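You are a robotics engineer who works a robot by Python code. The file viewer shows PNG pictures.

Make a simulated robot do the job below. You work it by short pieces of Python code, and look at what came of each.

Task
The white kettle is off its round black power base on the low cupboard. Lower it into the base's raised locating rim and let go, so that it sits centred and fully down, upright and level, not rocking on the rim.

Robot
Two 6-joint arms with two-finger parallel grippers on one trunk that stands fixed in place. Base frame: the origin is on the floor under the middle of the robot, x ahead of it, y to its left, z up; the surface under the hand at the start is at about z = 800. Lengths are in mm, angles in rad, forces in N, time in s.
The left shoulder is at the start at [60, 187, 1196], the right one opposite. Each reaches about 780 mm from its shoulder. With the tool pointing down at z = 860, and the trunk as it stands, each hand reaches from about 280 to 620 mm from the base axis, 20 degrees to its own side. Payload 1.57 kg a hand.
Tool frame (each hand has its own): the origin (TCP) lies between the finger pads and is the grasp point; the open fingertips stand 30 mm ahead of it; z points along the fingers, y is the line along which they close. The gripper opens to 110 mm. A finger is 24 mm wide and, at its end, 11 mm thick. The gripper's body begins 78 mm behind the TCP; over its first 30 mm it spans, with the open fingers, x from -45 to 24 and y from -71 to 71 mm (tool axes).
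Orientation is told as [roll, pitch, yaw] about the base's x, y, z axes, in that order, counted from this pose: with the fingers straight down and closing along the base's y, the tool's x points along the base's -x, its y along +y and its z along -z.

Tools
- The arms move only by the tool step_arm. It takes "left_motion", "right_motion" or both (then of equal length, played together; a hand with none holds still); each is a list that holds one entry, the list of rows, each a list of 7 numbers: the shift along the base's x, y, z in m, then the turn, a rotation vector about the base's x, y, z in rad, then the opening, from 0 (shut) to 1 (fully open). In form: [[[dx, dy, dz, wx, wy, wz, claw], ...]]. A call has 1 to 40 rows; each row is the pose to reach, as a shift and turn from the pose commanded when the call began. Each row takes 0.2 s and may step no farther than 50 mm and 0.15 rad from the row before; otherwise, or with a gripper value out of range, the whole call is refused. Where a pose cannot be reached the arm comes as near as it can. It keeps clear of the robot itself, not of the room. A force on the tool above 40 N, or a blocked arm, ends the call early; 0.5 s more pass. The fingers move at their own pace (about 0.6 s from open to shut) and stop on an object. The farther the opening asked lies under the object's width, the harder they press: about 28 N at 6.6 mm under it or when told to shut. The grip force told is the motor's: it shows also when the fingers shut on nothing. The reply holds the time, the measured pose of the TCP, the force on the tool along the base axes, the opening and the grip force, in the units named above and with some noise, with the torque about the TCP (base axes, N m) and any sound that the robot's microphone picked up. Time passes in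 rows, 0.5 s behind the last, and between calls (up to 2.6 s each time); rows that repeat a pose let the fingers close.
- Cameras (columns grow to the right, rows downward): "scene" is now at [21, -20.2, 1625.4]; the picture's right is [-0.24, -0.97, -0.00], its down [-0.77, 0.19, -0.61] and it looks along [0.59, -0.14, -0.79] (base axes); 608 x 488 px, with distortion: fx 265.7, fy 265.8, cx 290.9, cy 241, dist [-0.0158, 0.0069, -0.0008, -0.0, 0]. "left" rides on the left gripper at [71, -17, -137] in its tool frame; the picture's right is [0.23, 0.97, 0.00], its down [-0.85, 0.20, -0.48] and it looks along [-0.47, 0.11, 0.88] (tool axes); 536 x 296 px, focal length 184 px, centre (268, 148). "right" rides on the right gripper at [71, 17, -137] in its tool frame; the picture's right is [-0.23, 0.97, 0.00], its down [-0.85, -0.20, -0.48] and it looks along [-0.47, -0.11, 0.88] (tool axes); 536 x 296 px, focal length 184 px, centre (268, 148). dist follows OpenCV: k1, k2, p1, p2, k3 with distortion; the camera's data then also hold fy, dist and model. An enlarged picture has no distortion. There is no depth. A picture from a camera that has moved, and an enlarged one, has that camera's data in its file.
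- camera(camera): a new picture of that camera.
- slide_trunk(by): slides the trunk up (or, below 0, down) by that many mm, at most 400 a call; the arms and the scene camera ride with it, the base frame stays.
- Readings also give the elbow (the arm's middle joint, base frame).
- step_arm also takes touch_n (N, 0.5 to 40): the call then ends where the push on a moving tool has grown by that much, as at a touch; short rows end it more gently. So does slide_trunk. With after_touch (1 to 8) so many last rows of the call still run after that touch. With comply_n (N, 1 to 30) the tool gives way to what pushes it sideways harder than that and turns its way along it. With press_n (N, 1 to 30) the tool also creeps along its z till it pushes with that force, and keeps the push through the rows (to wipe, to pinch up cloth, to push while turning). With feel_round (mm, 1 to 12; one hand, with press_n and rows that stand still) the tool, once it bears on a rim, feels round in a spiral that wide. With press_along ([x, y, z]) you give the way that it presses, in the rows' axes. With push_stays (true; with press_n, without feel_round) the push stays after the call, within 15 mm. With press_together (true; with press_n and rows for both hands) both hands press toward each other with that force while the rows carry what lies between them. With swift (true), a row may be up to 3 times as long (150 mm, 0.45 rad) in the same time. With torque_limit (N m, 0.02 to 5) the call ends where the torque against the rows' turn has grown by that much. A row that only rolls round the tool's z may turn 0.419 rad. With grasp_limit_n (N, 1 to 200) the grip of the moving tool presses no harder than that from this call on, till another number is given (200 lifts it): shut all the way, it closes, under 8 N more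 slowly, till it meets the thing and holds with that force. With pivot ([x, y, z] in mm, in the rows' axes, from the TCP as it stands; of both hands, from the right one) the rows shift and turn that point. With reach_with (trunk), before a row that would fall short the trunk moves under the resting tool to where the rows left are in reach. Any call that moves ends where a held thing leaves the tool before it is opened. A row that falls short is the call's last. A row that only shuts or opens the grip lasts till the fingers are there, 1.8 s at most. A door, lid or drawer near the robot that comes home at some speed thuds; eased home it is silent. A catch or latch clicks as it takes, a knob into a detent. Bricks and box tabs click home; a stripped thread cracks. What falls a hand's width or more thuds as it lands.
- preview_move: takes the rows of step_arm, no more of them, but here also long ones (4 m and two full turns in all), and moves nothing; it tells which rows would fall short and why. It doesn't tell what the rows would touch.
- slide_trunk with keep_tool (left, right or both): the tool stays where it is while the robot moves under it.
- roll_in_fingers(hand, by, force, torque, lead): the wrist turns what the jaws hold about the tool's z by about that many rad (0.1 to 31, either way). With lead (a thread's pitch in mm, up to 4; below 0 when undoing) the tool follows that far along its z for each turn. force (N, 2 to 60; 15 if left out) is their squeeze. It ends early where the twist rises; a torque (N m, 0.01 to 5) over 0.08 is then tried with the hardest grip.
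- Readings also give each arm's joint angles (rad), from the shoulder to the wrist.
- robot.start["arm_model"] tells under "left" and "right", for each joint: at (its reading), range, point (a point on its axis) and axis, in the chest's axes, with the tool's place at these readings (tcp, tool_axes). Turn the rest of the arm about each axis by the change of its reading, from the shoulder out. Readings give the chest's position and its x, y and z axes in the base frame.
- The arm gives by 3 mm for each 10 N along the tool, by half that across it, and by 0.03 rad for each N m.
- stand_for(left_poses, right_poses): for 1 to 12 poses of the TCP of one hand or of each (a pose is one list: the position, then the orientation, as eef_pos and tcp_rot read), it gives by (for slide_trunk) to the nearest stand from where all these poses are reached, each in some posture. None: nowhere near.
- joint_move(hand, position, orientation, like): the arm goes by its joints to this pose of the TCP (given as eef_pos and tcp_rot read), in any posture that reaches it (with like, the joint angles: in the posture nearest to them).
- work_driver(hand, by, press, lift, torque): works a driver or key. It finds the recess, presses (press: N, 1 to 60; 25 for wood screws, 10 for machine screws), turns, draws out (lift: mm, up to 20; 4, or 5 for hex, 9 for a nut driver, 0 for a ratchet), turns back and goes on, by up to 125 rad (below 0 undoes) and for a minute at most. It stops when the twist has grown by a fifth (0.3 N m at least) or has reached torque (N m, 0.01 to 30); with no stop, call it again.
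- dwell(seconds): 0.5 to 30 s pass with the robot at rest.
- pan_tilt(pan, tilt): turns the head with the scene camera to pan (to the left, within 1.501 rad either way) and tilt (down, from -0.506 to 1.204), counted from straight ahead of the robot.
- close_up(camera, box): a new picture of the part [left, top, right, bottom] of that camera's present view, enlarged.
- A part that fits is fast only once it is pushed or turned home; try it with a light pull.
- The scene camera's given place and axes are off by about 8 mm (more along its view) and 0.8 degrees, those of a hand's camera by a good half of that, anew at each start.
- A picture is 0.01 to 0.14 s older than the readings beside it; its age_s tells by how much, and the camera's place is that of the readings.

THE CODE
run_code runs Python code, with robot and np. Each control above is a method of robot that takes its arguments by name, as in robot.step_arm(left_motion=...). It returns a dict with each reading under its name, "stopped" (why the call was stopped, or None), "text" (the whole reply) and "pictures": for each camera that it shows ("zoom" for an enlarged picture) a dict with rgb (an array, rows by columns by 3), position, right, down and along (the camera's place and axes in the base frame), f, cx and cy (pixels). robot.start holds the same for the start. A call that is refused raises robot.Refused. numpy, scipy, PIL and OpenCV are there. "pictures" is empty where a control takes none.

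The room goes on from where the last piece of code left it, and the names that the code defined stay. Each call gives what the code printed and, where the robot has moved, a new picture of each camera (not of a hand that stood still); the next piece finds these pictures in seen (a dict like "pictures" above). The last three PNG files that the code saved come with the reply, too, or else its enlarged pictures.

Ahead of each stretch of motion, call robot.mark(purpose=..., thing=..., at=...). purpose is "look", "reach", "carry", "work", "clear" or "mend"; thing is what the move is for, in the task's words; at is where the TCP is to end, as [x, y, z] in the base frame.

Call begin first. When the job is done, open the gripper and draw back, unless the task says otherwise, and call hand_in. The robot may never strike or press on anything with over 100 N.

Request:
begin()

```text
The code runs in /workdir/runs/start0.
time: 0.0
left_eef_pos: [400.2, 80.2, 1079.5]
left_tcp_rot: [0.001, 0.001, 0.001]
left_contact_force: [-0.1, -0.5, -0.4]
left_moment: [-0.01, -0.01, 0.02]
left_width: 110.2
left_grasp_force: 0.0
left_joint angles: [-0.305, 0.372, 0.0, 1.857, 0.0, 0.913, 0.305]
left_elbow: [188.7, 145.3, 1447.8]
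right_eef_pos: [473.4, -266.2, 1098.0]
right_tcp_rot: [0.0, 0.001, 0.001]
right_contact_force: [-1.3, 0.4, 0.6]
right_moment: [0.02, -0.02, -0.01]
right_width: 110.0
right_grasp_force: 0.0
right_joint angles: [0.188, 0.557, 0.0, 1.461, 0.0, 1.122, -0.188]
right_elbow: [235.5, -221.1, 1423.3]
trunk travel left (down, up): [-724.0, 266.0]
chest position: [2.3, -0.9, 1196.4]
chest axes: [[1.0, -0.0002, -0.0014], [0.0002, 1.0, 0.0005], [0.0014, -0.0005, 1.0]]
head pan, tilt: [-0.241, 0.916]
at 0 s; pictures: scene, right, left
```

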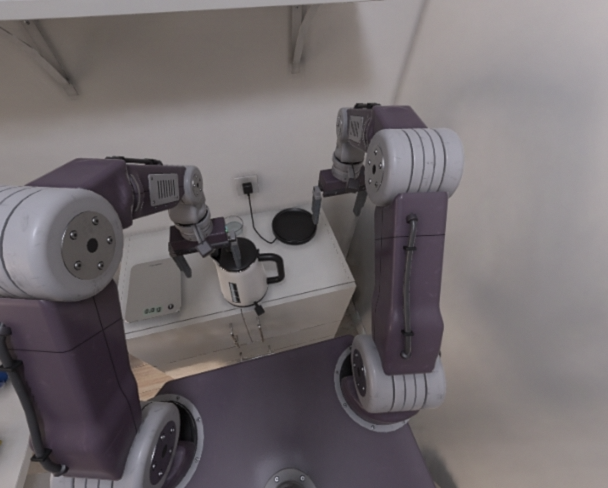

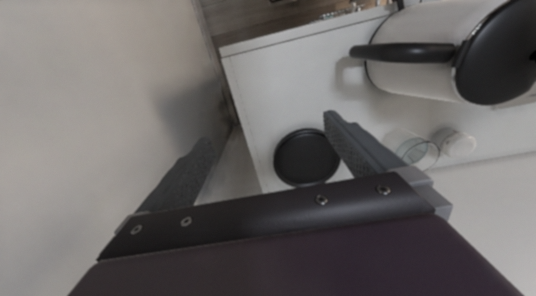

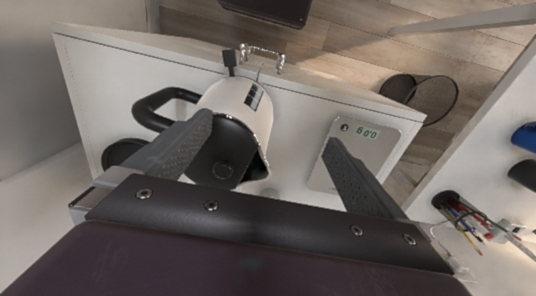

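```python
from PIL import Image
import cv2
print(robot.start.keys())
for k,p in robot.start['pictures'].items():
    print(k,{a:b for a,b in p.items() if a!='rgb'})
r=robot.close_up(camera='scene',box=[190,180,340,330])
z1=r['pictures']['zoom']; print({a:b for a,b in z1.items() if a!='rgb'}, z1['rgb'].shape)
r=robot.close_up(camera='right',box=[250,0,536,200])
z2=r['pictures']['zoom']; print({a:b for a,b in z2.items() if a!='rgb'}, z2['rgb'].shape)
r=robot.close_up(camera='left',box=[90,30,310,210])
z3=r['pictures']['zoom']; print({a:b for a,b in z3.items() if a!='rgb'}, z3['rgb'].shape)
print(robot.start['arm_model'])
```

```text
dict_keys(['stopped', 'text', 'time', 'left_eef_pos', 'left_tcp_rot', 'left_contact_force', 'left_moment', 'left_width', 'left_grasp_force', 'left_joint angles', 'left_elbow', 'right_eef_pos', 'right_tcp_rot', 'right_contact_force', 'right_moment', 'right_width', 'right_grasp_force', 'right_joint angles', 'right_elbow', 'trunk travel left (down, up)', 'chest position', 'chest axes', 'head pan, tilt', 'pictures', 'arm_model'])
scene {'position': array([  21. ,  -20.2, 1625.4]), 'right': array([-2.386e-01, -9.711e-01, -2.000e-04]), 'down': array([-0.7709,  0.1895, -0.6081]), 'along': array([ 0.5906, -0.1449, -0.7938]), 'f': 265.7, 'cx': 290.9, 'cy': 241.0, 'fy': 265.8, 'dist': array([-0.0158,  0.0069, -0.0008, -0.    ,  0.    ]), 'model': 'radial', 'age_s': 0.051}
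right {'position': array([ 403.6, -250.9, 1236. ]), 'right': array([0.2275, 0.9737, 0.    ]), 'down': array([ 0.8554, -0.1999,  0.4778]), 'along': array([ 0.4653, -0.1087, -0.8785]), 'f': 183.5, 'cx': 268.0, 'cy': 148.0, 'age_s': 0.027}
left {'position': array([ 328.7,   63.7, 1216.7]), 'right': array([-0.2266,  0.974 , -0.    ]), 'down': array([0.8549, 0.1989, 0.4792]), 'along': array([ 0.4667,  0.1085, -0.8777]), 'f': 183.5, 'cx': 268.0, 'cy': 148.0, 'age_s': 0.02}
{'position': array([  21. ,  -20.2, 1625.4]), 'right': array([-2.386e-01, -9.711e-01, -2.000e-04]), 'down': array([-0.7709,  0.1895, -0.6081]), 'along': array([ 0.5906, -0.1449, -0.7938]), 'f': 858.9, 'cx': 388.1, 'cy': 197.3, 'age_s': 0.051} (486, 608, 3)
{'position': array([ 403.6, -250.9, 1236. ]), 'right': array([0.2275, 0.9737, 0.    ]), 'down': array([ 0.8554, -0.1999,  0.4778]), 'along': array([ 0.4653, -0.1087, -0.8785]), 'f': 271.6, 'cx': 139.4, 'cy': 219.0, 'age_s': 0.027} (296, 536, 3)
{'position': array([ 328.7,   63.7, 1216.7]), 'right': array([-0.2266,  0.974 , -0.    ]), 'down': array([0.8549, 0.1989, 0.4792]), 'along': array([ 0.4667,  0.1085, -0.8777]), 'f': 301.7, 'cx': 379.8, 'cy': 194.0, 'age_s': 0.02} (296, 536, 3)
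{'left': {'at': [-0.30613, 0.37141, 0.0, 1.85773, 0.0, 0.91193, 0.30578], 'range': [[-2.25147, 2.25147], [-0.31416, 2.70526], [0.0, 0.0], [0.03491, 2.56563], [-2.86234, 2.86234], [-0.95993, 2.00713], [-3.00197, 3.00197]], 'point': [[58.5, 187.9, -99.7], [58.3, 188.0, 0.3], [87.9, 178.7, 80.2], [186.5, 147.5, 254.6], [266.7, 122.2, 231.9], [395.7, 81.4, 127.6], [395.8, 81.3, 57.6]], 'axis': [[-0.0014, 0.0005, 1.0], [0.3014, 0.9535, -0.0001], [0.0, 0.0, 0.0], [0.3014, 0.9535, -0.0001], [-0.7551, 0.2387, 0.6106], [0.3014, 0.9535, 0.0], [-0.0019, 0.0006, 1.0]], 'slides': [False, False, False, False, False, False, False], 'tcp': [396.1, 81.2, -115.4], 'tool_axes': [[-1.0, 0.0004, -0.0019], [0.0004, 1.0, -0.0006], [0.0019, -0.0006, -1.0]]}, 'right': {'at': [0.18884, 0.55728, 0.0, 1.46171, 0.0, 1.12225, -0.18867], 'range': [[-2.25147, 2.25147], [-0.31416, 2.70526], [0.0, 0.0], [0.03491, 2.56563], [-2.86234, 2.86234], [-0.95993, 2.00713], [-3.00197, 3.00197]], 'point': [[58.5, -186.8, -99.5], [58.3, -186.7, 0.5], [102.7, -195.2, 73.3], [234.2, -220.3, 225.6], [319.7, -236.6, 221.0], [471.0, -265.6, 147.1], [471.2, -265.6, 77.1]], 'axis': [[0.0014, -0.0005, -1.0], [0.1877, 0.9822, -0.0003], [0.0, 0.0, 0.0], [0.1877, 0.9822, -0.0003], [0.8858, -0.1694, -0.432], [0.1878, 0.9822, -0.0002], [0.0018, -0.0006, -1.0]], 'slides': [False, False, False, False, False, False, False], 'tcp': [471.5, -265.7, -95.9], 'tool_axes': [[-1.0, 0.0002, -0.0018], [0.0002, 1.0, -0.0006], [0.0018, -0.0006, -1.0]]}}
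at 0 s; pictures: 002_zoom.png, 003_zoom.png, 004_zoom.png
```

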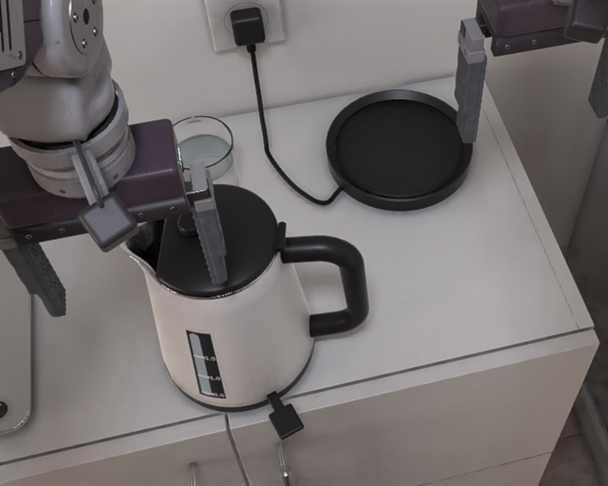

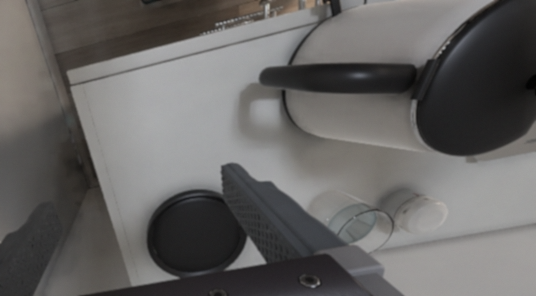

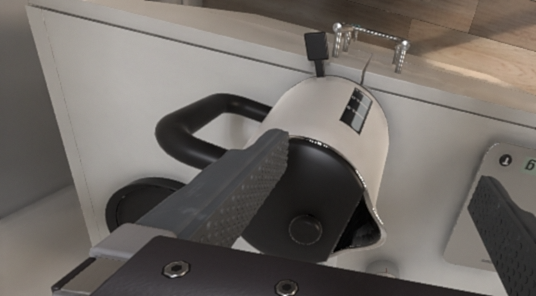

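```python
def zoom(cam,box,name=None,scale=2):
    z=robot.close_up(camera=cam,box=box)['pictures']['zoom']
    if name:
        Image.fromarray(z['rgb']).resize((z['rgb'].shape[1]*scale,z['rgb'].shape[0]*scale),Image.BICUBIC).save(name)
    print(cam,box,{a:z[a] for a in ('f','cx','cy')})
    return z
def ray(p,u,v):
    d=p['along']+p['right']*(u-p['cx'])/p['f']+p['down']*(v-p['cy'])/p.get('fy',p['f'])
    return np.array(p['position'],float),d/np.linalg.norm(d)
def atz(p,u,v,z):
    o,d=ray(p,u,v); return o+d*(z-o[2])/d[2]
def proj(p,X):
    X=np.atleast_2d(X)-p['position']
    a=X@p['along']
    return np.stack([p['cx']+p['f']*(X@p['right'])/a,p['cy']+p.get('fy',p['f'])*(X@p['down'])/a],1)
def tri(*obs):
    A=np.zeros((3,3));b=np.zeros(3)
    for p,u,v in obs:
        o,d=ray(p,u,v);M=np.eye(3)-np.outer(d,d);A+=M;b+=M@o
    X=np.linalg.solve(A,b)
    res=[np.linalg.norm(np.cross(X-ray(p,u,v)[0],ray(p,u,v)[1])) for p,u,v in obs]
    return X.round(1),np.round(res,1)
sb=zoom('scene',[262,198,326,250],'sb.png')
sk=zoom('scene',[200,228,300,320],'sk.png')
rb=zoom('right',[255,120,365,195],'rb.png')
```

```text
scene [262, 198, 326, 250] {'f': 2486.7, 'cx': 274.9, 'cy': 401.9}
scene [200, 228, 300, 320] {'f': 1400.4, 'cx': 520.2, 'cy': 68.5}
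right [255, 120, 365, 195] {'f': 724.2, 'cx': 102.2, 'cy': 110.5}
at 0 s; pictures: sb.png, sk.png, rb.png
```

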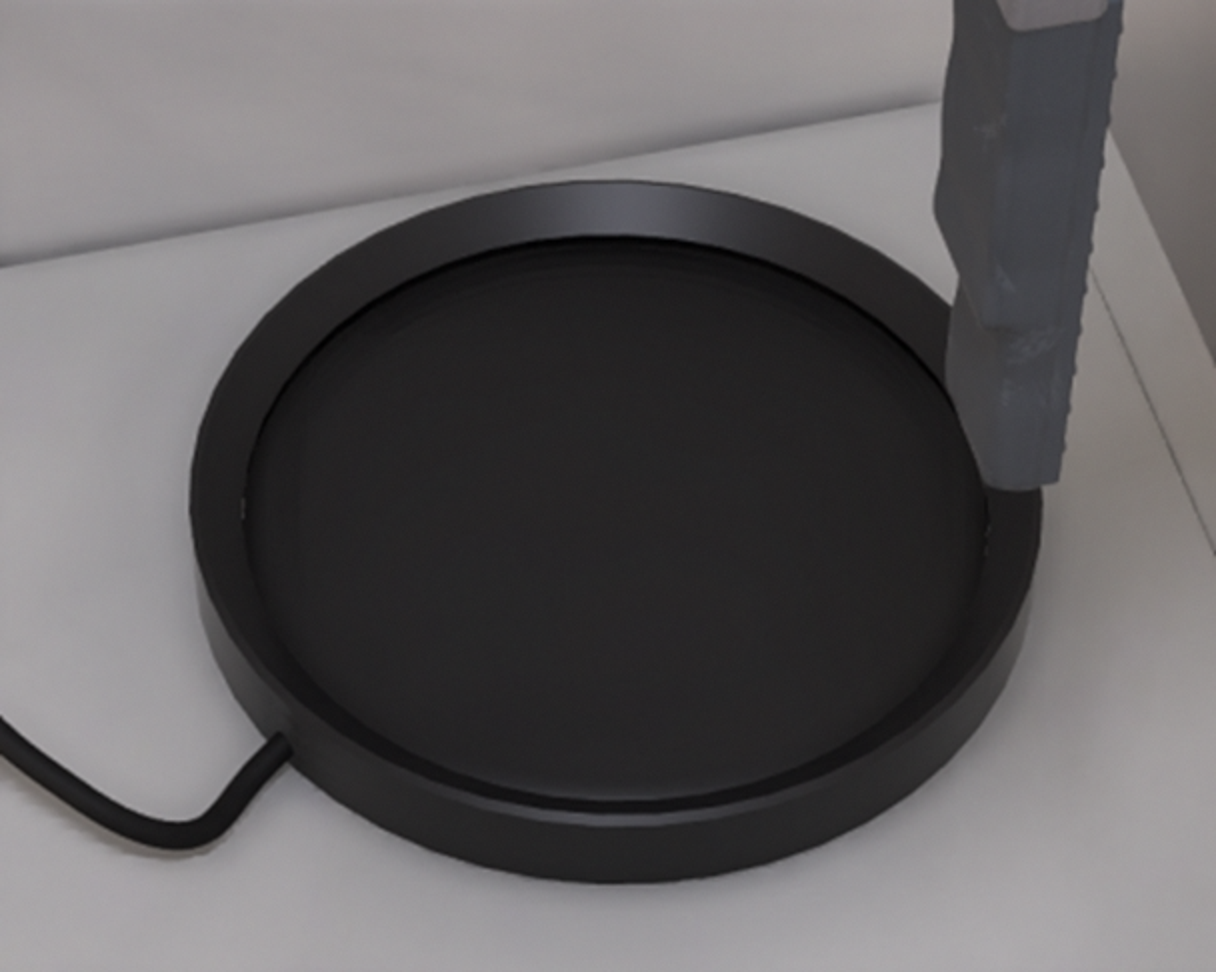

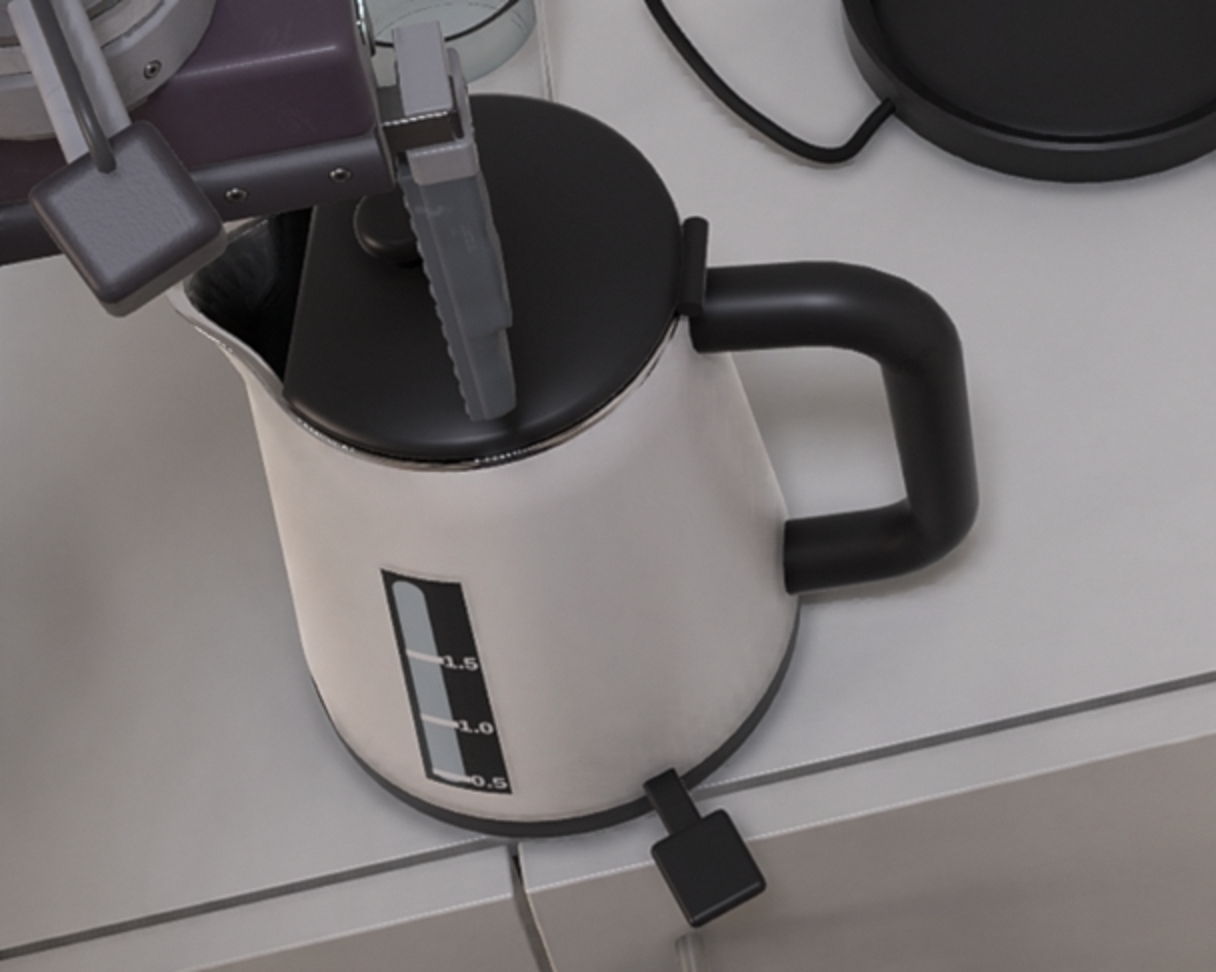

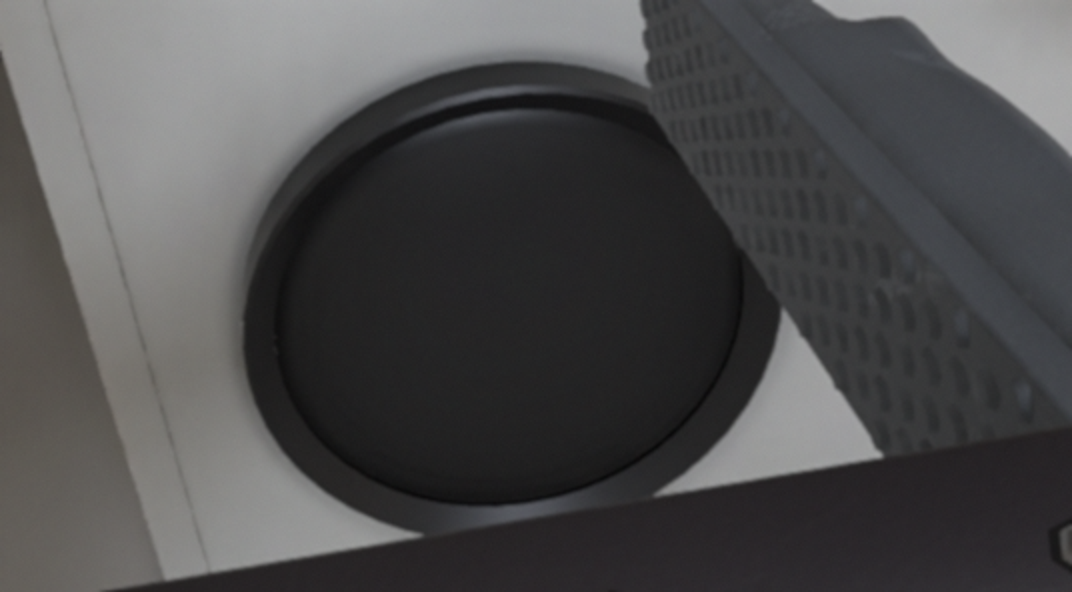

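```python
rk=zoom('right',[336,0,536,112],'rk.png')
lk=zoom('left',[110,40,290,200],'lk.png')
```

```text
right [336, 0, 536, 112] {'f': 484.9, 'cx': -172.3, 'cy': 391.1}
left [110, 40, 290, 200] {'f': 339.5, 'cx': 393.8, 'cy': 199.8}
at 0 s; pictures: rk.png, lk.png
```

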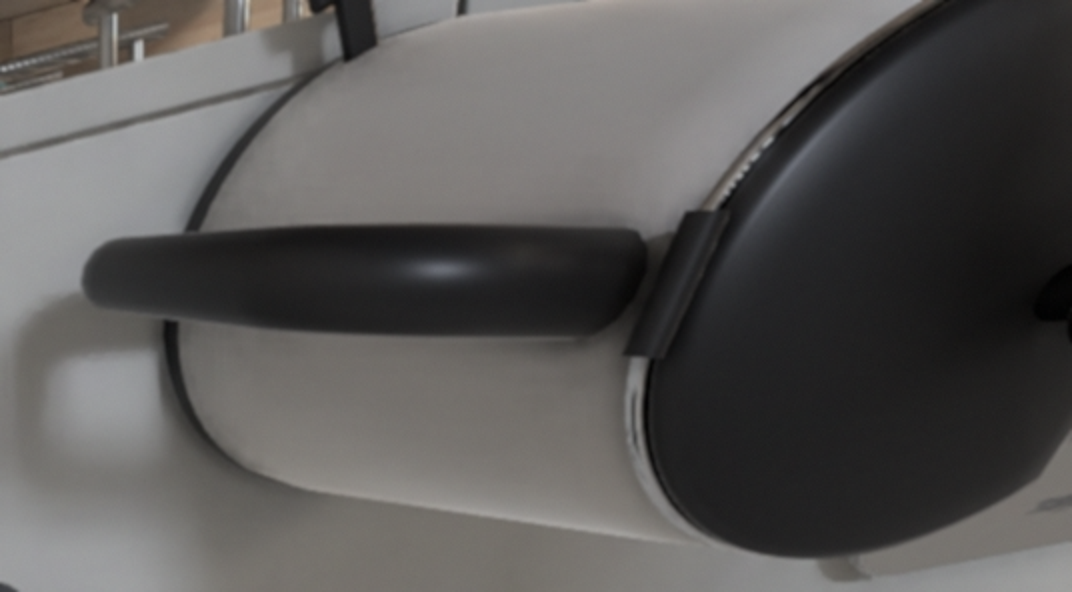

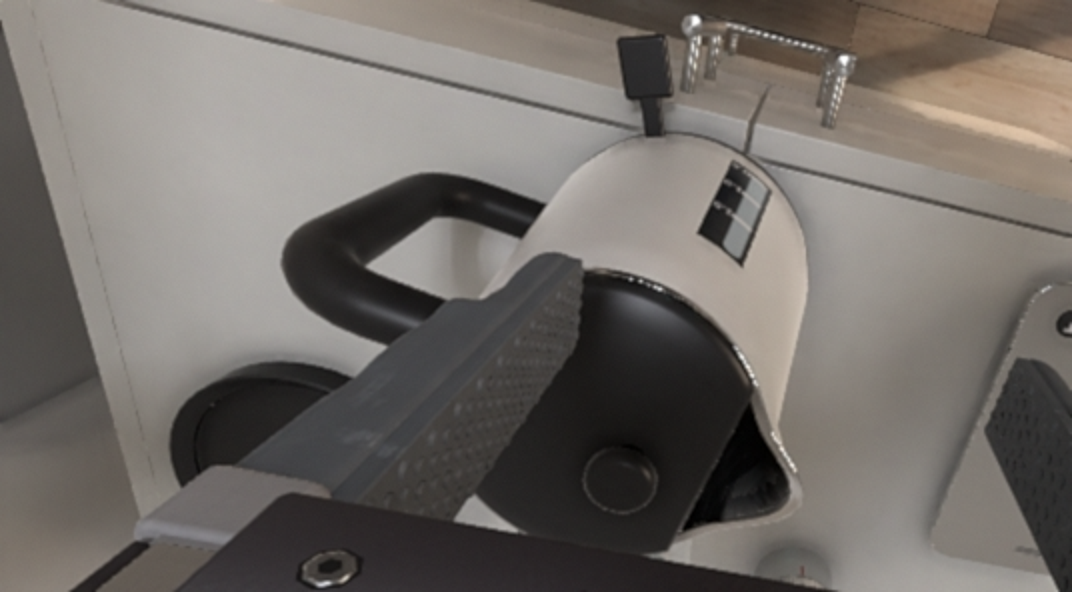

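```python
def H(p,u,v): return (p,u/2,v/2)
print('lever root',tri(H(sk,660,778),H(rk,362,52),H(lk,654,135)))
print('door gap back',tri(H(sk,512,845),H(lk,749,153)))
print('cupboard corner',tri((z1,599,342),(z2,67,71)))
print('cupboard corner top',tri((z1,594,329),(z2,70,85),(z3,31,5)))
print('hinge near',tri(H(sk,692,308),H(rk,707,211)))
print('hinge far',tri(H(sk,696,219),H(rk,645,355)))
print('knob',tri(H(sk,397,222),H(lk,620,480)))
print('base center',tri(H(sb,616,510),H(rb,512,305)))
print('handle top root',tri(H(sk,700,310),H(rk,620,283)))
from scipy.optimize import least_squares
def fitcirc(p,pts,z):
    P=np.array([atz(p,u/2,v/2,z) for u,v in pts])[:,:2]
    r=least_squares(lambda x:np.linalg.norm(P-x[:2],axis=1)-x[2],[*P.mean(0),70])
    return r.x.round(1),np.abs(r.fun).max().round(2)
s_top=[(191,490),(215,390),(300,280),(450,204),(610,180),(780,205),(900,268),(1042,510),(1020,620),(900,755),(760,812),(620,826),(480,808),(350,750),(250,660)]
r_top=[(245,340),(262,410),(320,480),(400,527),(680,480),(750,405),(779,330),(520,84),(420,103),(330,160),(265,250)]
s_in=[(244,510),(270,410),(350,315),(470,255),(610,236),(750,256),(870,318),(945,395),(988,530)]
r_in=[(277,340),(300,415),(370,480),(480,505),(600,480),(690,410),(740,320),(742,270)]
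for z in (800,810,820,830,840):
    print(z,'top',fitcirc(sb,s_top,z),fitcirc(rb,r_top,z),'in',fitcirc(sb,s_in,z),fitcirc(rb,r_in,z))
s_bot=[(230,690),(300,778),(400,842),(500,873),(620,884),(750,869),(870,820),(960,750),(1015,670)]
k_bot=[(335,735),(390,792),(460,827),(540,836),(620,816),(720,765),(775,700),(797,640)]
for z in (790,800,810):
    print(z,fitcirc(sb,s_bot,z),fitcirc(sk,k_bot,z),fitcirc(rk,[(187,228),(220,165),(270,108),(325,66),(164,340),(180,400),(215,448)],z))
```

```text
lever root (array([399.5,   3.7, 822.2]), array([5.8, 3. , 4.7]))
door gap back (array([392.4,  54.6, 825.4]), array([2.1, 2.1]))
cupboard corner (array([ 382.5, -341.6,  817.6]), array([4.6, 4.6]))
cupboard corner top (array([ 400.8, -346.8,  799.2]), array([6.9, 6.2, 5.1]))
hinge near (array([448.9, -31. , 999.7]), array([3.4, 3.4]))
hinge far (array([ 476.6,  -36.9, 1000.3]), array([3.9, 3.9]))
knob (array([ 465.9,   40.2, 1040.3]), array([2.5, 2.5]))
base center (array([ 694.1, -204.2,  809.2]), array([7.2, 7.2]))
handle top root (array([461.6, -32.5, 982.5]), array([1.6, 1.6]))
800 top (array([ 716.8, -206.3,   93.9]), np.float64(1.38)) (array([ 703. , -207.3,   96. ]), np.float64(1.26)) in (array([ 712.1, -204.1,   81.3]), np.float64(0.73)) (array([ 699.2, -209.6,   82.5]), np.float64(1.46))
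810 top (array([ 708.4, -204. ,   92.7]), np.float64(1.36)) (array([ 696.1, -208.3,   93.8]), np.float64(1.23)) in (array([ 703.7, -201.9,   80.3]), np.float64(0.73)) (array([ 692.5, -210.5,   80.6]), np.float64(1.43))
820 top (array([ 700. , -201.8,   91.6]), np.float64(1.35)) (array([ 689.3, -209.3,   91.6]), np.float64(1.2)) in (array([ 695.3, -199.7,   79.4]), np.float64(0.72)) (array([ 685.7, -211.5,   78.8]), np.float64(1.4))
830 top (array([ 691.5, -199.5,   90.5]), np.float64(1.33)) (array([ 682.4, -210.3,   89.4]), np.float64(1.17)) in (array([ 686.9, -197.4,   78.4]), np.float64(0.71)) (array([ 678.9, -212.4,   76.9]), np.float64(1.36))
840 top (array([ 683.1, -197.3,   89.3]), np.float64(1.31)) (array([ 675.5, -211.3,   87.2]), np.float64(1.14)) in (array([ 678.6, -195.2,   77.4]), np.float64(0.7)) (array([ 672.1, -213.4,   75. ]), np.float64(1.33))
790 (array([ 708.5, -203.5,   92.9]), np.float64(0.55)) (array([491.7,  30.3,  82.4]), np.float64(1.32)) (array([477. ,  30.1,  80.2]), np.float64(0.44))
800 (array([ 700.3, -201.3,   91.8]), np.float64(0.55)) (array([486. ,  29.7,  81.4]), np.float64(1.3)) (array([475.3,  23.8,  78.4]), np.float64(0.43))
810 (array([ 692. , -199.1,   90.7]), np.float64(0.54)) (array([480.4,  29.1,  80.4]), np.float64(1.29)) (array([473.7,  17.5,  76.6]), np.float64(0.42))
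at 0 s; pictures: none, as the robot has not moved
```

```python
from scipy.spatial.transform import Rotation as Rot
from scipy.ndimage import map_coordinates, gaussian_filter
def corr(p,c):
    # c: shift (cam axes, mm), rotvec (cam axes, rad)
    A=np.stack([p['right'],p['down'],p['along']],1)
    B=A@Rot.from_rotvec(c[3:]).as_matrix()
    q=dict(p); q['position']=p['position']+A@c[:3]; q['right'],q['down'],q['along']=B.T
    return q
def circ_res(p,pts,c,r,z,s=2):
    P=np.array([atz(p,u/s,v/s,z) for u,v in pts])[:,:2]
    return np.linalg.norm(P-c,axis=1)-r
def pt_res(p,u,v,X):
    o,d=ray(p,u,v); return np.cross(X-o,d)
rk_bot=[(187,228),(220,165),(270,108),(325,66),(164,340),(180,400),(215,448)]
r_bot=[(300,168),(370,102),(450,69),(520,61),(590,68),(640,85)]
l_top=[(170,445),(176,475)]
s_lid=[(290,402),(340,440),(400,458),(470,459),(540,443),(610,403),(660,345),(675,200),(640,147),(580,110),(500,94)]
r_lid=[(646,400),(660,475),(700,530),(770,555),(850,552),(940,527),(745,190),(800,115),(870,52)]
l_lid=[(600,278),(660,295),(710,330),(745,380),(480,498),(530,535),(600,552)]
pts3=[([('s',sk,330,389),('r',rk,181,26),('l',lk,327,67.5)],[399,4,822]),
      ([('s',sk,346,154),('r',rk,353.5,105.5)],[449,-31,1000]),
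      ([('s',sk,348,109.5),('r',rk,322.5,177.5)],[476,-37,1000]),
      ([('s',z1,599,342),('r',z2,67,71)],[382,-341,800]),
      ([('s',z1,594,329),('r',z2,70,85)],[400,-346,800])]
def unpack(x):
    return dict(s=x[0:6],r=x[6:12],l=x[12:18]),x[18:]
def res(x):
    C,g=unpack(x)
    zt,bx,by,bR,bz,bRi,bzi,kx,ky,kR,lR,lz=g[:12]
    R=[]
    S=lambda p:corr(p,C['s']);Rr=lambda p:corr(p,C['r']);L=lambda p:corr(p,C['l'])
    R+=[circ_res(S(sb),s_top,[bx,by],bR,bz),circ_res(Rr(rb),r_top,[bx,by],bR,bz),circ_res(L(lk),l_top,[bx,by],bR,bz)/2,
        circ_res(S(sb),s_in,[bx,by],bRi,bzi),circ_res(Rr(rb),r_in,[bx,by],bRi,bzi),
        circ_res(S(sb),s_bot,[bx,by],bR,zt),circ_res(Rr(rb),r_bot,[bx,by],bR,zt),
        circ_res(S(sk),k_bot,[kx,ky],kR,zt),circ_res(Rr(rk),rk_bot,[kx,ky],kR,zt),
        circ_res(S(sk),s_lid,[kx,ky],lR,lz),circ_res(Rr(rk),r_lid,[kx,ky],lR,lz),circ_res(L(lk),l_lid,[kx,ky],lR,lz)]
    for i,(obs,_) in enumerate(pts3):
        X=g[12+3*i:15+3*i]
        for k,p,u,v in obs: R.append(pt_res(corr(p,C[k]),u,v,X)/1.5)
    R+=[C['s']/np.array([5,5,8,.008,.008,.008]),C['r']/np.array([3,3,4,.005,.005,.005]),C['l']/np.array([3,3,4,.005,.005,.005]),[(zt-800)/8]]
    return np.concatenate(R)
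x0=np.r_[np.zeros(18),800,693,-206,92,820,80,814,476,26,79,64,1003,np.concatenate([p[1] for p in pts3])]
sol=least_squares(res,x0,x_scale=np.r_[[1,1,1,.002,.002,.002]*3,np.ones(len(x0)-18)],loss='soft_l1')
np.set_printoptions(suppress=True,precision=3,linewidth=160)
C,g=unpack(sol.x);print(C);print(g, np.sqrt(np.mean(sol.fun**2)))
print(np.sqrt(np.diag(np.linalg.inv(sol.jac.T@sol.jac)))[18:30])
K=np.array([g[7],g[8],0]);
skc=corr(sk,C['s']);rkc=corr(rk,C['r']);lkc=corr(lk,C['l']);z1c=corr(z1,C['s']);z2c=corr(z2,C['r'])
for u,v,z in [(600,282,980),(440,280,980),(300,278,965),(110,273,850)]:
    P=atz(rkc,u/2,v/2,z);print(P,np.degrees(np.arctan2(*(K-P)[[1,0]])),np.linalg.norm((K-P)[:2]))
def onplane(p,u,v,az):
    e=-np.array([np.cos(az),np.sin(az),0]);n=np.cross(e,[0,0,1]);o,d=ray(p,u/2,v/2);X=o+d*((K-o)@n)/(d@n);return np.array([(X-K)@e,X[2]]).round(1)
az=np.radians(75.4)
print('scene centreline',[onplane(skc,u,v,az) for u,v in [(710,309),(780,305),(850,305),(900,325),(922,360),(932,430),(942,500),(925,538),(880,547),(795,557)]])
print('scene outer/inner',[onplane(skc,u,v,az) for u,v in [(964,370),(884,375),(977,490),(905,490)]])
print('left centreline',[onplane(lkc,u,v,az) for u,v in [(415,318),(350,292),(320,260),(370,226),(430,196),(480,203),(530,220)]])
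print('glass top',tri((z1c,200,142),(z2c,366,229)),'back edge',atz(z1c,300,103,g[0]),atz(z1c,450,77,g[0]))
print('cord',[atz(z1c,u,v,g[0]+3).round() for u,v in [(340,190),(323,202),(295,186),(268,152)]])
```

```text
{'s': array([-5.57 , -0.105, -0.214, -0.007,  0.016,  0.   ]), 'r': array([-0.351,  0.377, -0.419,  0.004,  0.002, -0.004]), 'l': array([-0.808, -1.11 ,  0.981, -0.001, -0.008, -0.001])}
[ 804.349  684.894 -209.001   90.381  823.803   79.264  817.44   471.688   21.952   77.897   59.399 1000.74   396.106   -0.022  823.587  444.018  -34.701
 1001.38   471.209  -40.959 1002.346  379.185 -348.701  805.243  396.715 -351.313  801.382] 0.597703950839715
[5.491 4.547 3.168 0.962 5.353 0.963 5.506 2.914 2.72  0.962 0.641 3.623]
[457.684 -35.625 980.   ] 76.32993565371126 59.25515024164352
[448.842 -72.38  980.   ] 76.38619927331784 97.05875737075222
[443.253 -95.908 965.   ] 76.43590373078236 121.24094218707117
[443.423 -95.624 850.   ] 76.48307929884133 120.92557702163873
scene centreline [array([ 64. , 982.2]), array([ 83.4, 984.6]), array([102.6, 984.9]), array([116. , 975.2]), array([121.7, 957.3]), array([123.8, 919.3]), array([126.1, 878.3]), array([120.4, 854.5]), array([106.2, 848.5]), array([ 79.2, 841.5])]
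scene outer/inner [array([133.5, 952.3]), array([110.7, 949.2]), array([136.8, 884.6]), array([115. , 884.2])]
left centreline [array([ 77.4, 979.7]), array([100.3, 981.1]), array([118., 969.]), array([122.2, 926.9]), array([123.2, 870.1]), array([106.2, 850. ]), array([ 81.9, 840.8])]
glass top (array([672.5,  24. , 899.6]), array([2.6, 2.6])) back edge [ 797.682 -104.835  804.349] [ 796.963 -309.042  804.349]
cord [array([ 643., -124.,  807.]), array([ 630., -101.,  807.]), array([662., -73., 807.]), array([723., -50., 807.])]
at 0 s; pictures: none, as the robot has not moved
```

```python
def rows_to(dp,w,c0,c1,n):
    out=[]
    for i in range(1,n+1):
        t=i/n; s=t*t*(3-2*t)
        out.append([*(np.array(dp)*s/1000),*(np.array(w)*s),c0+(c1-c0)*s])
    return [[list(map(float,r)) for r in out]]
p0=np.array(robot.start['right_eef_pos'])
yaw=np.radians(76.3)
for py in (0,10,20,30):
    a=np.radians(py); P=np.array([685,-209])-120*np.array([np.cos(a),np.sin(a)])
    print(py,P,robot.stand_for(right_poses=[[443,-95,1050,0,0,yaw],[443,-95,928,0,0,yaw],[*P,975,0,0,a],[*P,935,0,0,a],[*P,1060,0,0,a]])['text'])
print(robot.preview_move(right_motion=rows_to(np.array([443,-95,1050])-p0,[0,0,yaw],1,.6,15))['text'])
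```

```text
0 [ 565. -209.] by: None
10 [ 566.823 -229.838] by: None
20 [ 572.237 -250.042] by: None
30 [ 581.077 -269.   ] by: None
every row is in reach
at 0 s; pictures: scene
```

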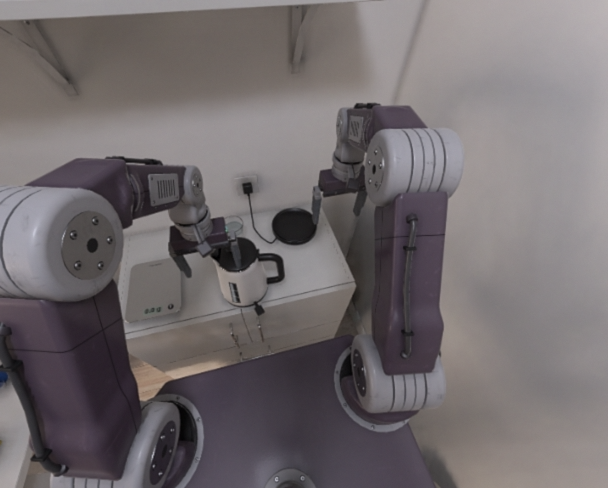

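```python
def pv(P,R):
    w=R.as_rotvec()
    return robot.preview_move(right_motion=[[[*map(float,(np.array(P)-p0)/1000),*map(float,w),1.0]]])['text']
for P,a in [([443,-95,1050],yaw),([443,-95,928],yaw),([565,-209,975],0),([565,-209,935],0),([565,-209,1060],0),([572,-250,975],.35),([572,-250,935],.35),([572,-250,1060],.35)]:
    print(P,a,robot.stand_for(right_poses=[[*P,0,0,float(a)]])['text'],'|',pv(P,Rot.from_euler('z',a)))
```

```text
[443, -95, 1050] 1.3316862192716734 by: 0.0 | every row is in reach
[443, -95, 928] 1.3316862192716734 by: 0.0 | every row is in reach
[565, -209, 975] 0 by: 0.0 | every row is in reach
[565, -209, 935] 0 by: 0.0 | every row is in reach
[565, -209, 1060] 0 by: 100.0 | every row is in reach
[572, -250, 975] 0.35 by: None | every row is in reach
[572, -250, 935] 0.35 by: None | every row is in reach
[572, -250, 1060] 0.35 by: None | every row is in reach
at 0 s; pictures: scene
```

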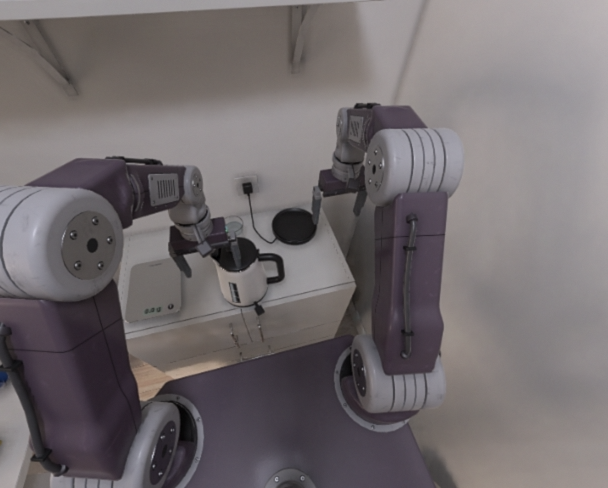

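```python
def show(r):
    print('stopped',r['stopped'])
    for k in ('time','right_eef_pos','right_tcp_rot','right_contact_force','right_moment','right_width','right_grasp_force','right_joint angles','left_eef_pos','chest position'):
        print(' ',k,r.get(k))
robot.mark(purpose='reach',thing='white kettle (handle)',at=[443,-95,928])
r=robot.step_arm(right_motion=rows_to(np.array([443,-95,1045])-p0,[0,0,yaw],1,.6,14))
print(r['text'])
```

```text
time: 3.9
left_eef_pos: [400.3, 80.4, 1079.8]
left_tcp_rot: [0.001, 0.001, 0.001]
left_contact_force: [-0.4, -0.3, -0.4]
left_moment: [0.0, -0.01, 0.0]
left_width: 110.2
left_grasp_force: 0.0
left_joint angles: [-0.307, 0.374, 0.0, 1.854, 0.0, 0.915, 0.307]
left_elbow: [188.7, 145.3, 1447.8]
right_eef_pos: [443.1, -95.8, 1046.6]
right_tcp_rot: [0.002, 0.001, 1.331]
right_contact_force: [0.5, 0.1, 0.2]
right_moment: [-0.01, 0.0, -0.02]
right_width: 67.0
right_grasp_force: 0.0
right_joint angles: [-0.237, 0.545, 0.0, 1.71, 0.0, 0.887, -1.093]
right_elbow: [232.0, -147.6, 1422.5]
right joints allow a turn about the tool's z of: [4.014, -1.92]
trunk travel left (down, up): [-724.0, 266.0]
chest position: [1.6, -0.2, 1196.1]
chest axes: [[1.0, 0.0, -0.0013], [0.0, 1.0, 0.0], [0.0013, 0.0, 1.0]]
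head pan, tilt: [-0.241, 0.916]
at 4 s; pictures: scene, right
```

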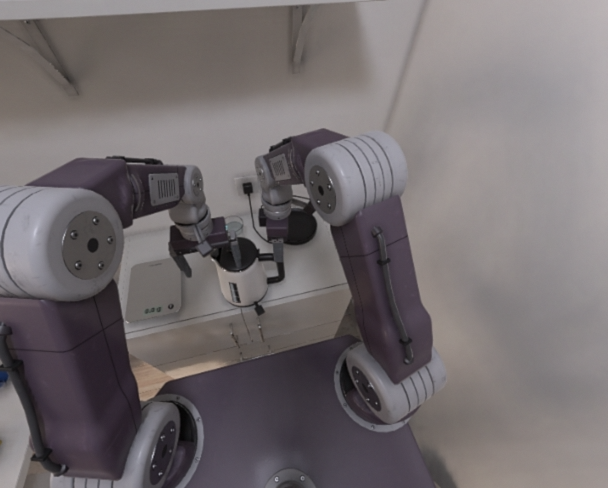

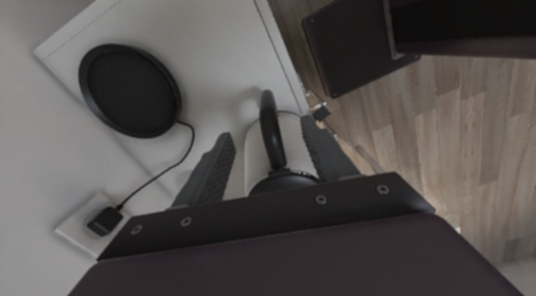

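```python
rk2=zoom('right',[205,80,345,200],'rk2.png')
rb2=zoom('right',[30,30,200,145],'rb2.png')
sk2=zoom('scene',[235,225,310,300],'sk2.png')
print(rk2['position'],sk2['position'],sk2['along'])
```

```text
right [205, 80, 345, 200] {'f': 452.6, 'cx': 250.7, 'cy': 167.7}
right [30, 30, 200, 145] {'f': 472.3, 'cx': 661.8, 'cy': 303.7}
scene [235, 225, 310, 300] {'f': 1720.7, 'cx': 423.2, 'cy': 103.4}
[ 410.7 -159.9 1184. ] [  20.8  -19.4 1625.5] [ 0.591 -0.145 -0.794]
at 4 s; pictures: rk2.png, rb2.png, sk2.png
```

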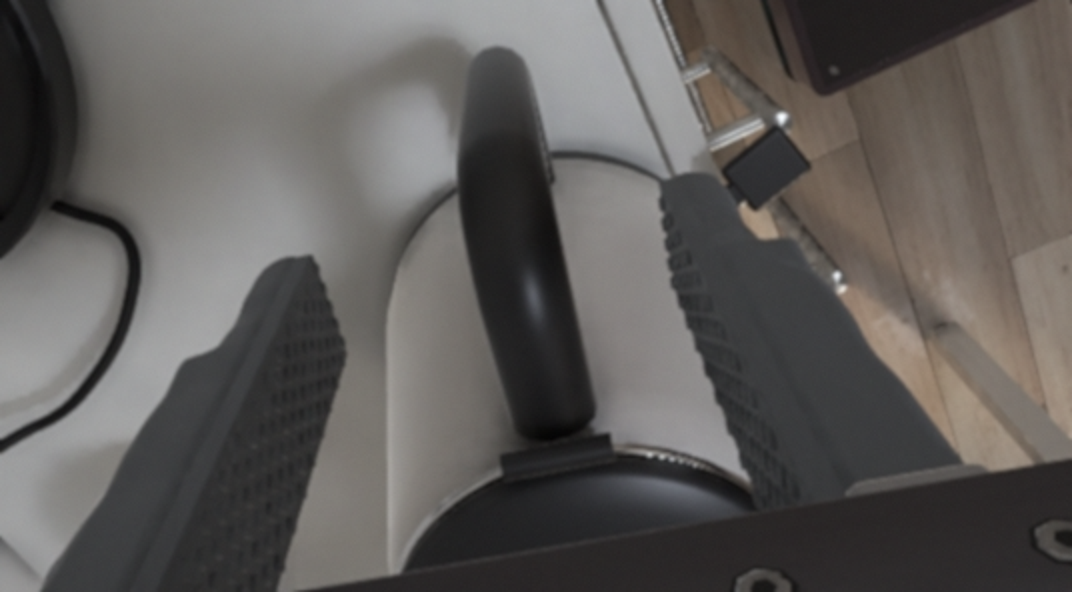

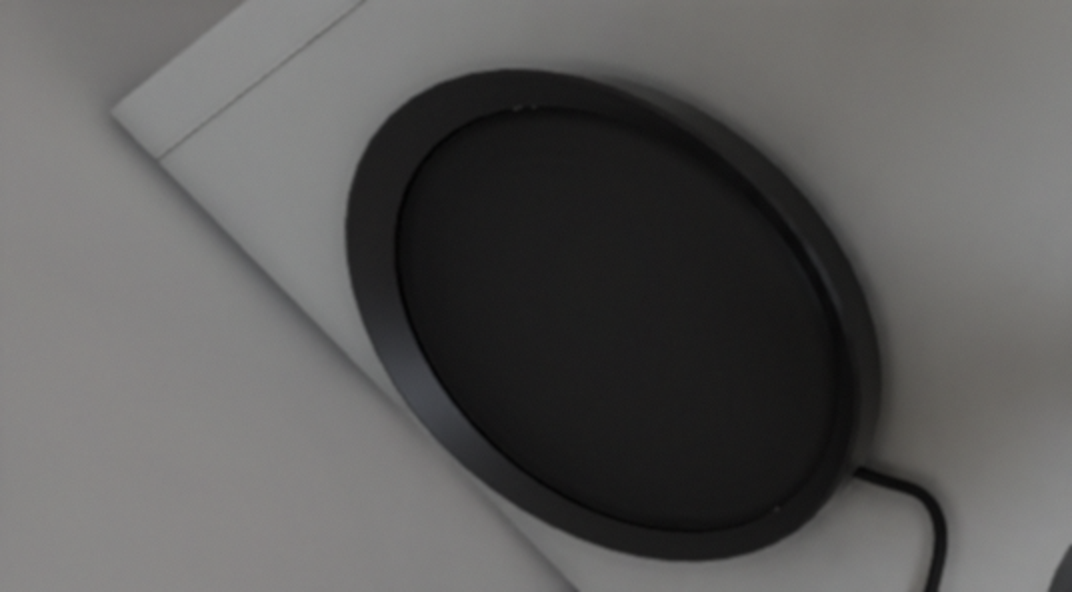

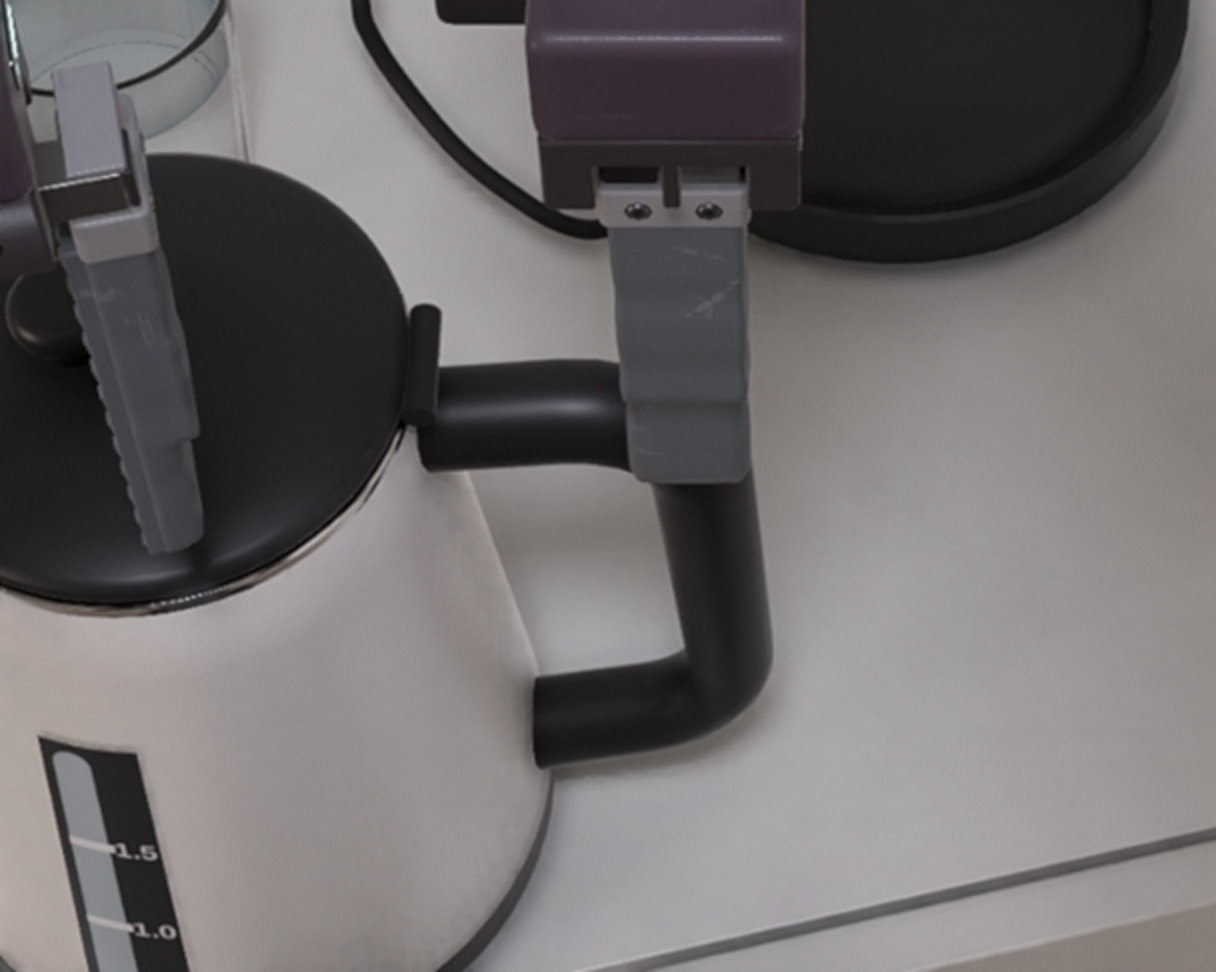

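```python
r2_top=[(346,230),(360,160),(410,100),(500,69),(570,76),(370,340),(420,423),(500,495),(600,547),(690,561),(770,545)]
r2_in=[(395,240),(410,175),(470,120),(560,106),(420,350),(480,437),(560,497),(680,531),(750,521)]
r2_bot=[(680,108),(760,162),(830,240),(872,325),(881,390)]
r2_kbot=[(400,257),(425,212),(452,187),(560,152),(610,155),(655,174)]
r2_lid=[(408,560),(440,518),(490,485),(630,455),(700,466),(745,490)]
pts3=[([('s',sk,330,389),('r',rk,181,26),('l',lk,327,67.5)],[399,4,822]),
      ([('s',sk,346,154),('r',rk,353.5,105.5),('r',rk2,305.5,224)],[449,-31,1000]),
      ([('s',sk,348,111),('r',rk,322.5,177.5),('r',rk2,251,234)],[476,-37,1000]),
      ([('s',z1,599,342),('r',z2,67,71)],[382,-341,800]),
      ([('s',z1,594,329),('r',z2,70,85)],[400,-346,800]),
      ([('s',sb,143,371),('r',rb2,429,235.5)],[643,-128,808])]
def toolR(rot): return Rot.from_euler('xyz',rot).as_matrix()@np.diag([-1,1,-1.])
T1=(np.array(r['right_eef_pos']),toolR(r['right_tcp_rot']))
def res2(x):
    C,g=unpack(x)
    zt,bx,by,bR,bz,bRi,bzi,kx,ky,kR,lR,lz=g[:12]
    Rr=lambda p:corr(p,C['r'])
    R=[res(x),circ_res(Rr(rb2),r2_top,[bx,by],bR,bz),circ_res(Rr(rb2),r2_in,[bx,by],bRi,bzi),circ_res(Rr(rb2),r2_bot,[bx,by],bR,zt),
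       circ_res(Rr(rk2),r2_kbot,[kx,ky],kR,zt),circ_res(Rr(rk2),r2_lid,[kx,ky],lR,lz),
       pt_res(corr(sk2,C['s']),691/2,483/2,T1[0]+T1[1]@[0,33.5+10,30])/1.5]
    return np.concatenate(R)
x0=np.r_[sol.x,643,-128,808]
sol2=least_squares(res2,x0,x_scale=np.r_[[1,1,1,.002,.002,.002]*3,np.ones(len(x0)-18)],loss='soft_l1')
C,g=unpack(sol2.x);print(C);print(g, np.sqrt(np.mean(sol2.fun**2)),sol2.fun[-3:])
print(np.sqrt(np.diag(np.linalg.inv(sol2.jac.T@sol2.jac)))[18:30])
K=np.array([g[7],g[8],0]);
skc=corr(sk,C['s']);rkc=corr(rk,C['r']);lkc=corr(lk,C['l']);rk2c=corr(rk2,C['r'])
for u,v,z in [(553,410,979),(527,300,980),(507,200,970),(498,110,915),(495,72,870)]:
    P=atz(rk2c,u/2,v/2,z);print(P,np.degrees(np.arctan2(*(K-P)[[1,0]])),np.linalg.norm((K-P)[:2]),'tool',T1[1].T@(P-T1[0]))
az=np.radians(76.3)
print('scene centreline',[onplane(skc,u,v,az) for u,v in [(710,309),(780,305),(850,305),(900,325),(922,360),(932,430),(942,500),(925,538),(880,547),(795,557)]])
print('left centreline',[onplane(lkc,u,v,az) for u,v in [(415,318),(350,292),(320,260),(370,226),(430,196),(480,203),(530,220)]])
print('K in tool',T1[1].T@(K+[0,0,g[0]]-T1[0]))
```

```text
{'s': array([-5.642,  1.197,  1.938, -0.007,  0.014, -0.   ]), 'r': array([ 0.381, -1.795, -0.014,  0.004,  0.004, -0.002]), 'l': array([-0.25 , -2.082,  1.136, -0.   , -0.006, -0.001])}
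[ 804.624  683.294 -207.052   90.065  823.545   79.125  817.276  470.307   22.892   77.561   59.227 1000.532  395.005    1.063  824.093  442.794  -33.558
 1001.39   469.658  -39.674 1001.488  378.25  -346.13   806.282  395.682 -348.706  802.473  639.169 -125.644  815.635] 0.6206347289077668 [ 0.384 -0.961  0.353]
[3.789 2.602 1.6   0.71  3.7   0.727 3.817 1.478 1.621 0.717 0.49  2.671]
[456.16  -35.701 979.   ] 76.425740569987 60.27596183758197 tool [-61.549   1.453  67.542]
[447.853 -68.852 980.   ] 76.2472483791311 94.45110960085813 tool [-27.373   1.651  66.576]
[442.118 -91.335 970.   ] 76.13753852094024 117.65295067015161 tool [-4.181  1.861 76.6  ]
[440.352 -99.659 915.   ] 76.26493746334422 126.15863742417483 tool [  4.27    1.489 131.608]
[ 440.591 -101.349  870.   ] 76.5488440317595 127.7443951497371 tool [  5.809   0.766 176.608]
scene centreline [array([ 63.7, 980.6]), array([ 83. , 982.5]), array([102.2, 982.5]), array([115.6, 972.4]), array([121.3, 954.4]), array([123.4, 916.4]), array([125.6, 875.3]), array([119.9, 851.6]), array([105.7, 845.9]), array([ 78.8, 839.6])]
left centreline [array([ 77.8, 977.7]), array([101.1, 978.4]), array([119.1, 965.8]), array([123.4, 923.1]), array([124.5, 865.6]), array([107. , 845.8]), array([ 82.4, 837.5])]
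K in tool [-121.999    1.278  241.858]
at 4 s; pictures: none, as the robot has not moved
```

```python
rows=rows_to([-1.5,1.1,-120],[0,0,0],.6,.42,9)[0]
rows+= [rows[-1][:6]+[0.0]]*3
r=robot.step_arm(right_motion=[rows]);show(r)
rg=r
rk3=zoom('right',[180,70,370,210],'rk3.png')
sk3=zoom('scene',[200,228,300,320],'sk3.png')
lk3=zoom('left',[110,40,290,200],'lk3.png')
```

```text
stopped None
  time 6.8
  right_eef_pos [441.8, -94.7, 927.3]
  right_tcp_rot [0.001, -0.003, 1.33]
  right_contact_force [-1.3, -0.4, -0.3]
  right_moment [0.05, -0.06, 0.07]
  right_width 23.8
  right_grasp_force 28.1
  right_joint angles [-0.239, 0.817, 0.0, 1.777, 0.003, 0.545, -1.096]
  left_eef_pos [400.2, 80.3, 1079.8]
  chest position [1.3, -0.3, 1196.0]
right [180, 70, 370, 210] {'f': 387.9, 'cx': 253.2, 'cy': 164.9}
scene [200, 228, 300, 320] {'f': 1400.4, 'cx': 520.2, 'cy': 68.5}
left [110, 40, 290, 200] {'f': 339.5, 'cx': 393.8, 'cy': 199.8}
at 7 s; pictures: scene, right, rk3.png, sk3.png, lk3.png
```

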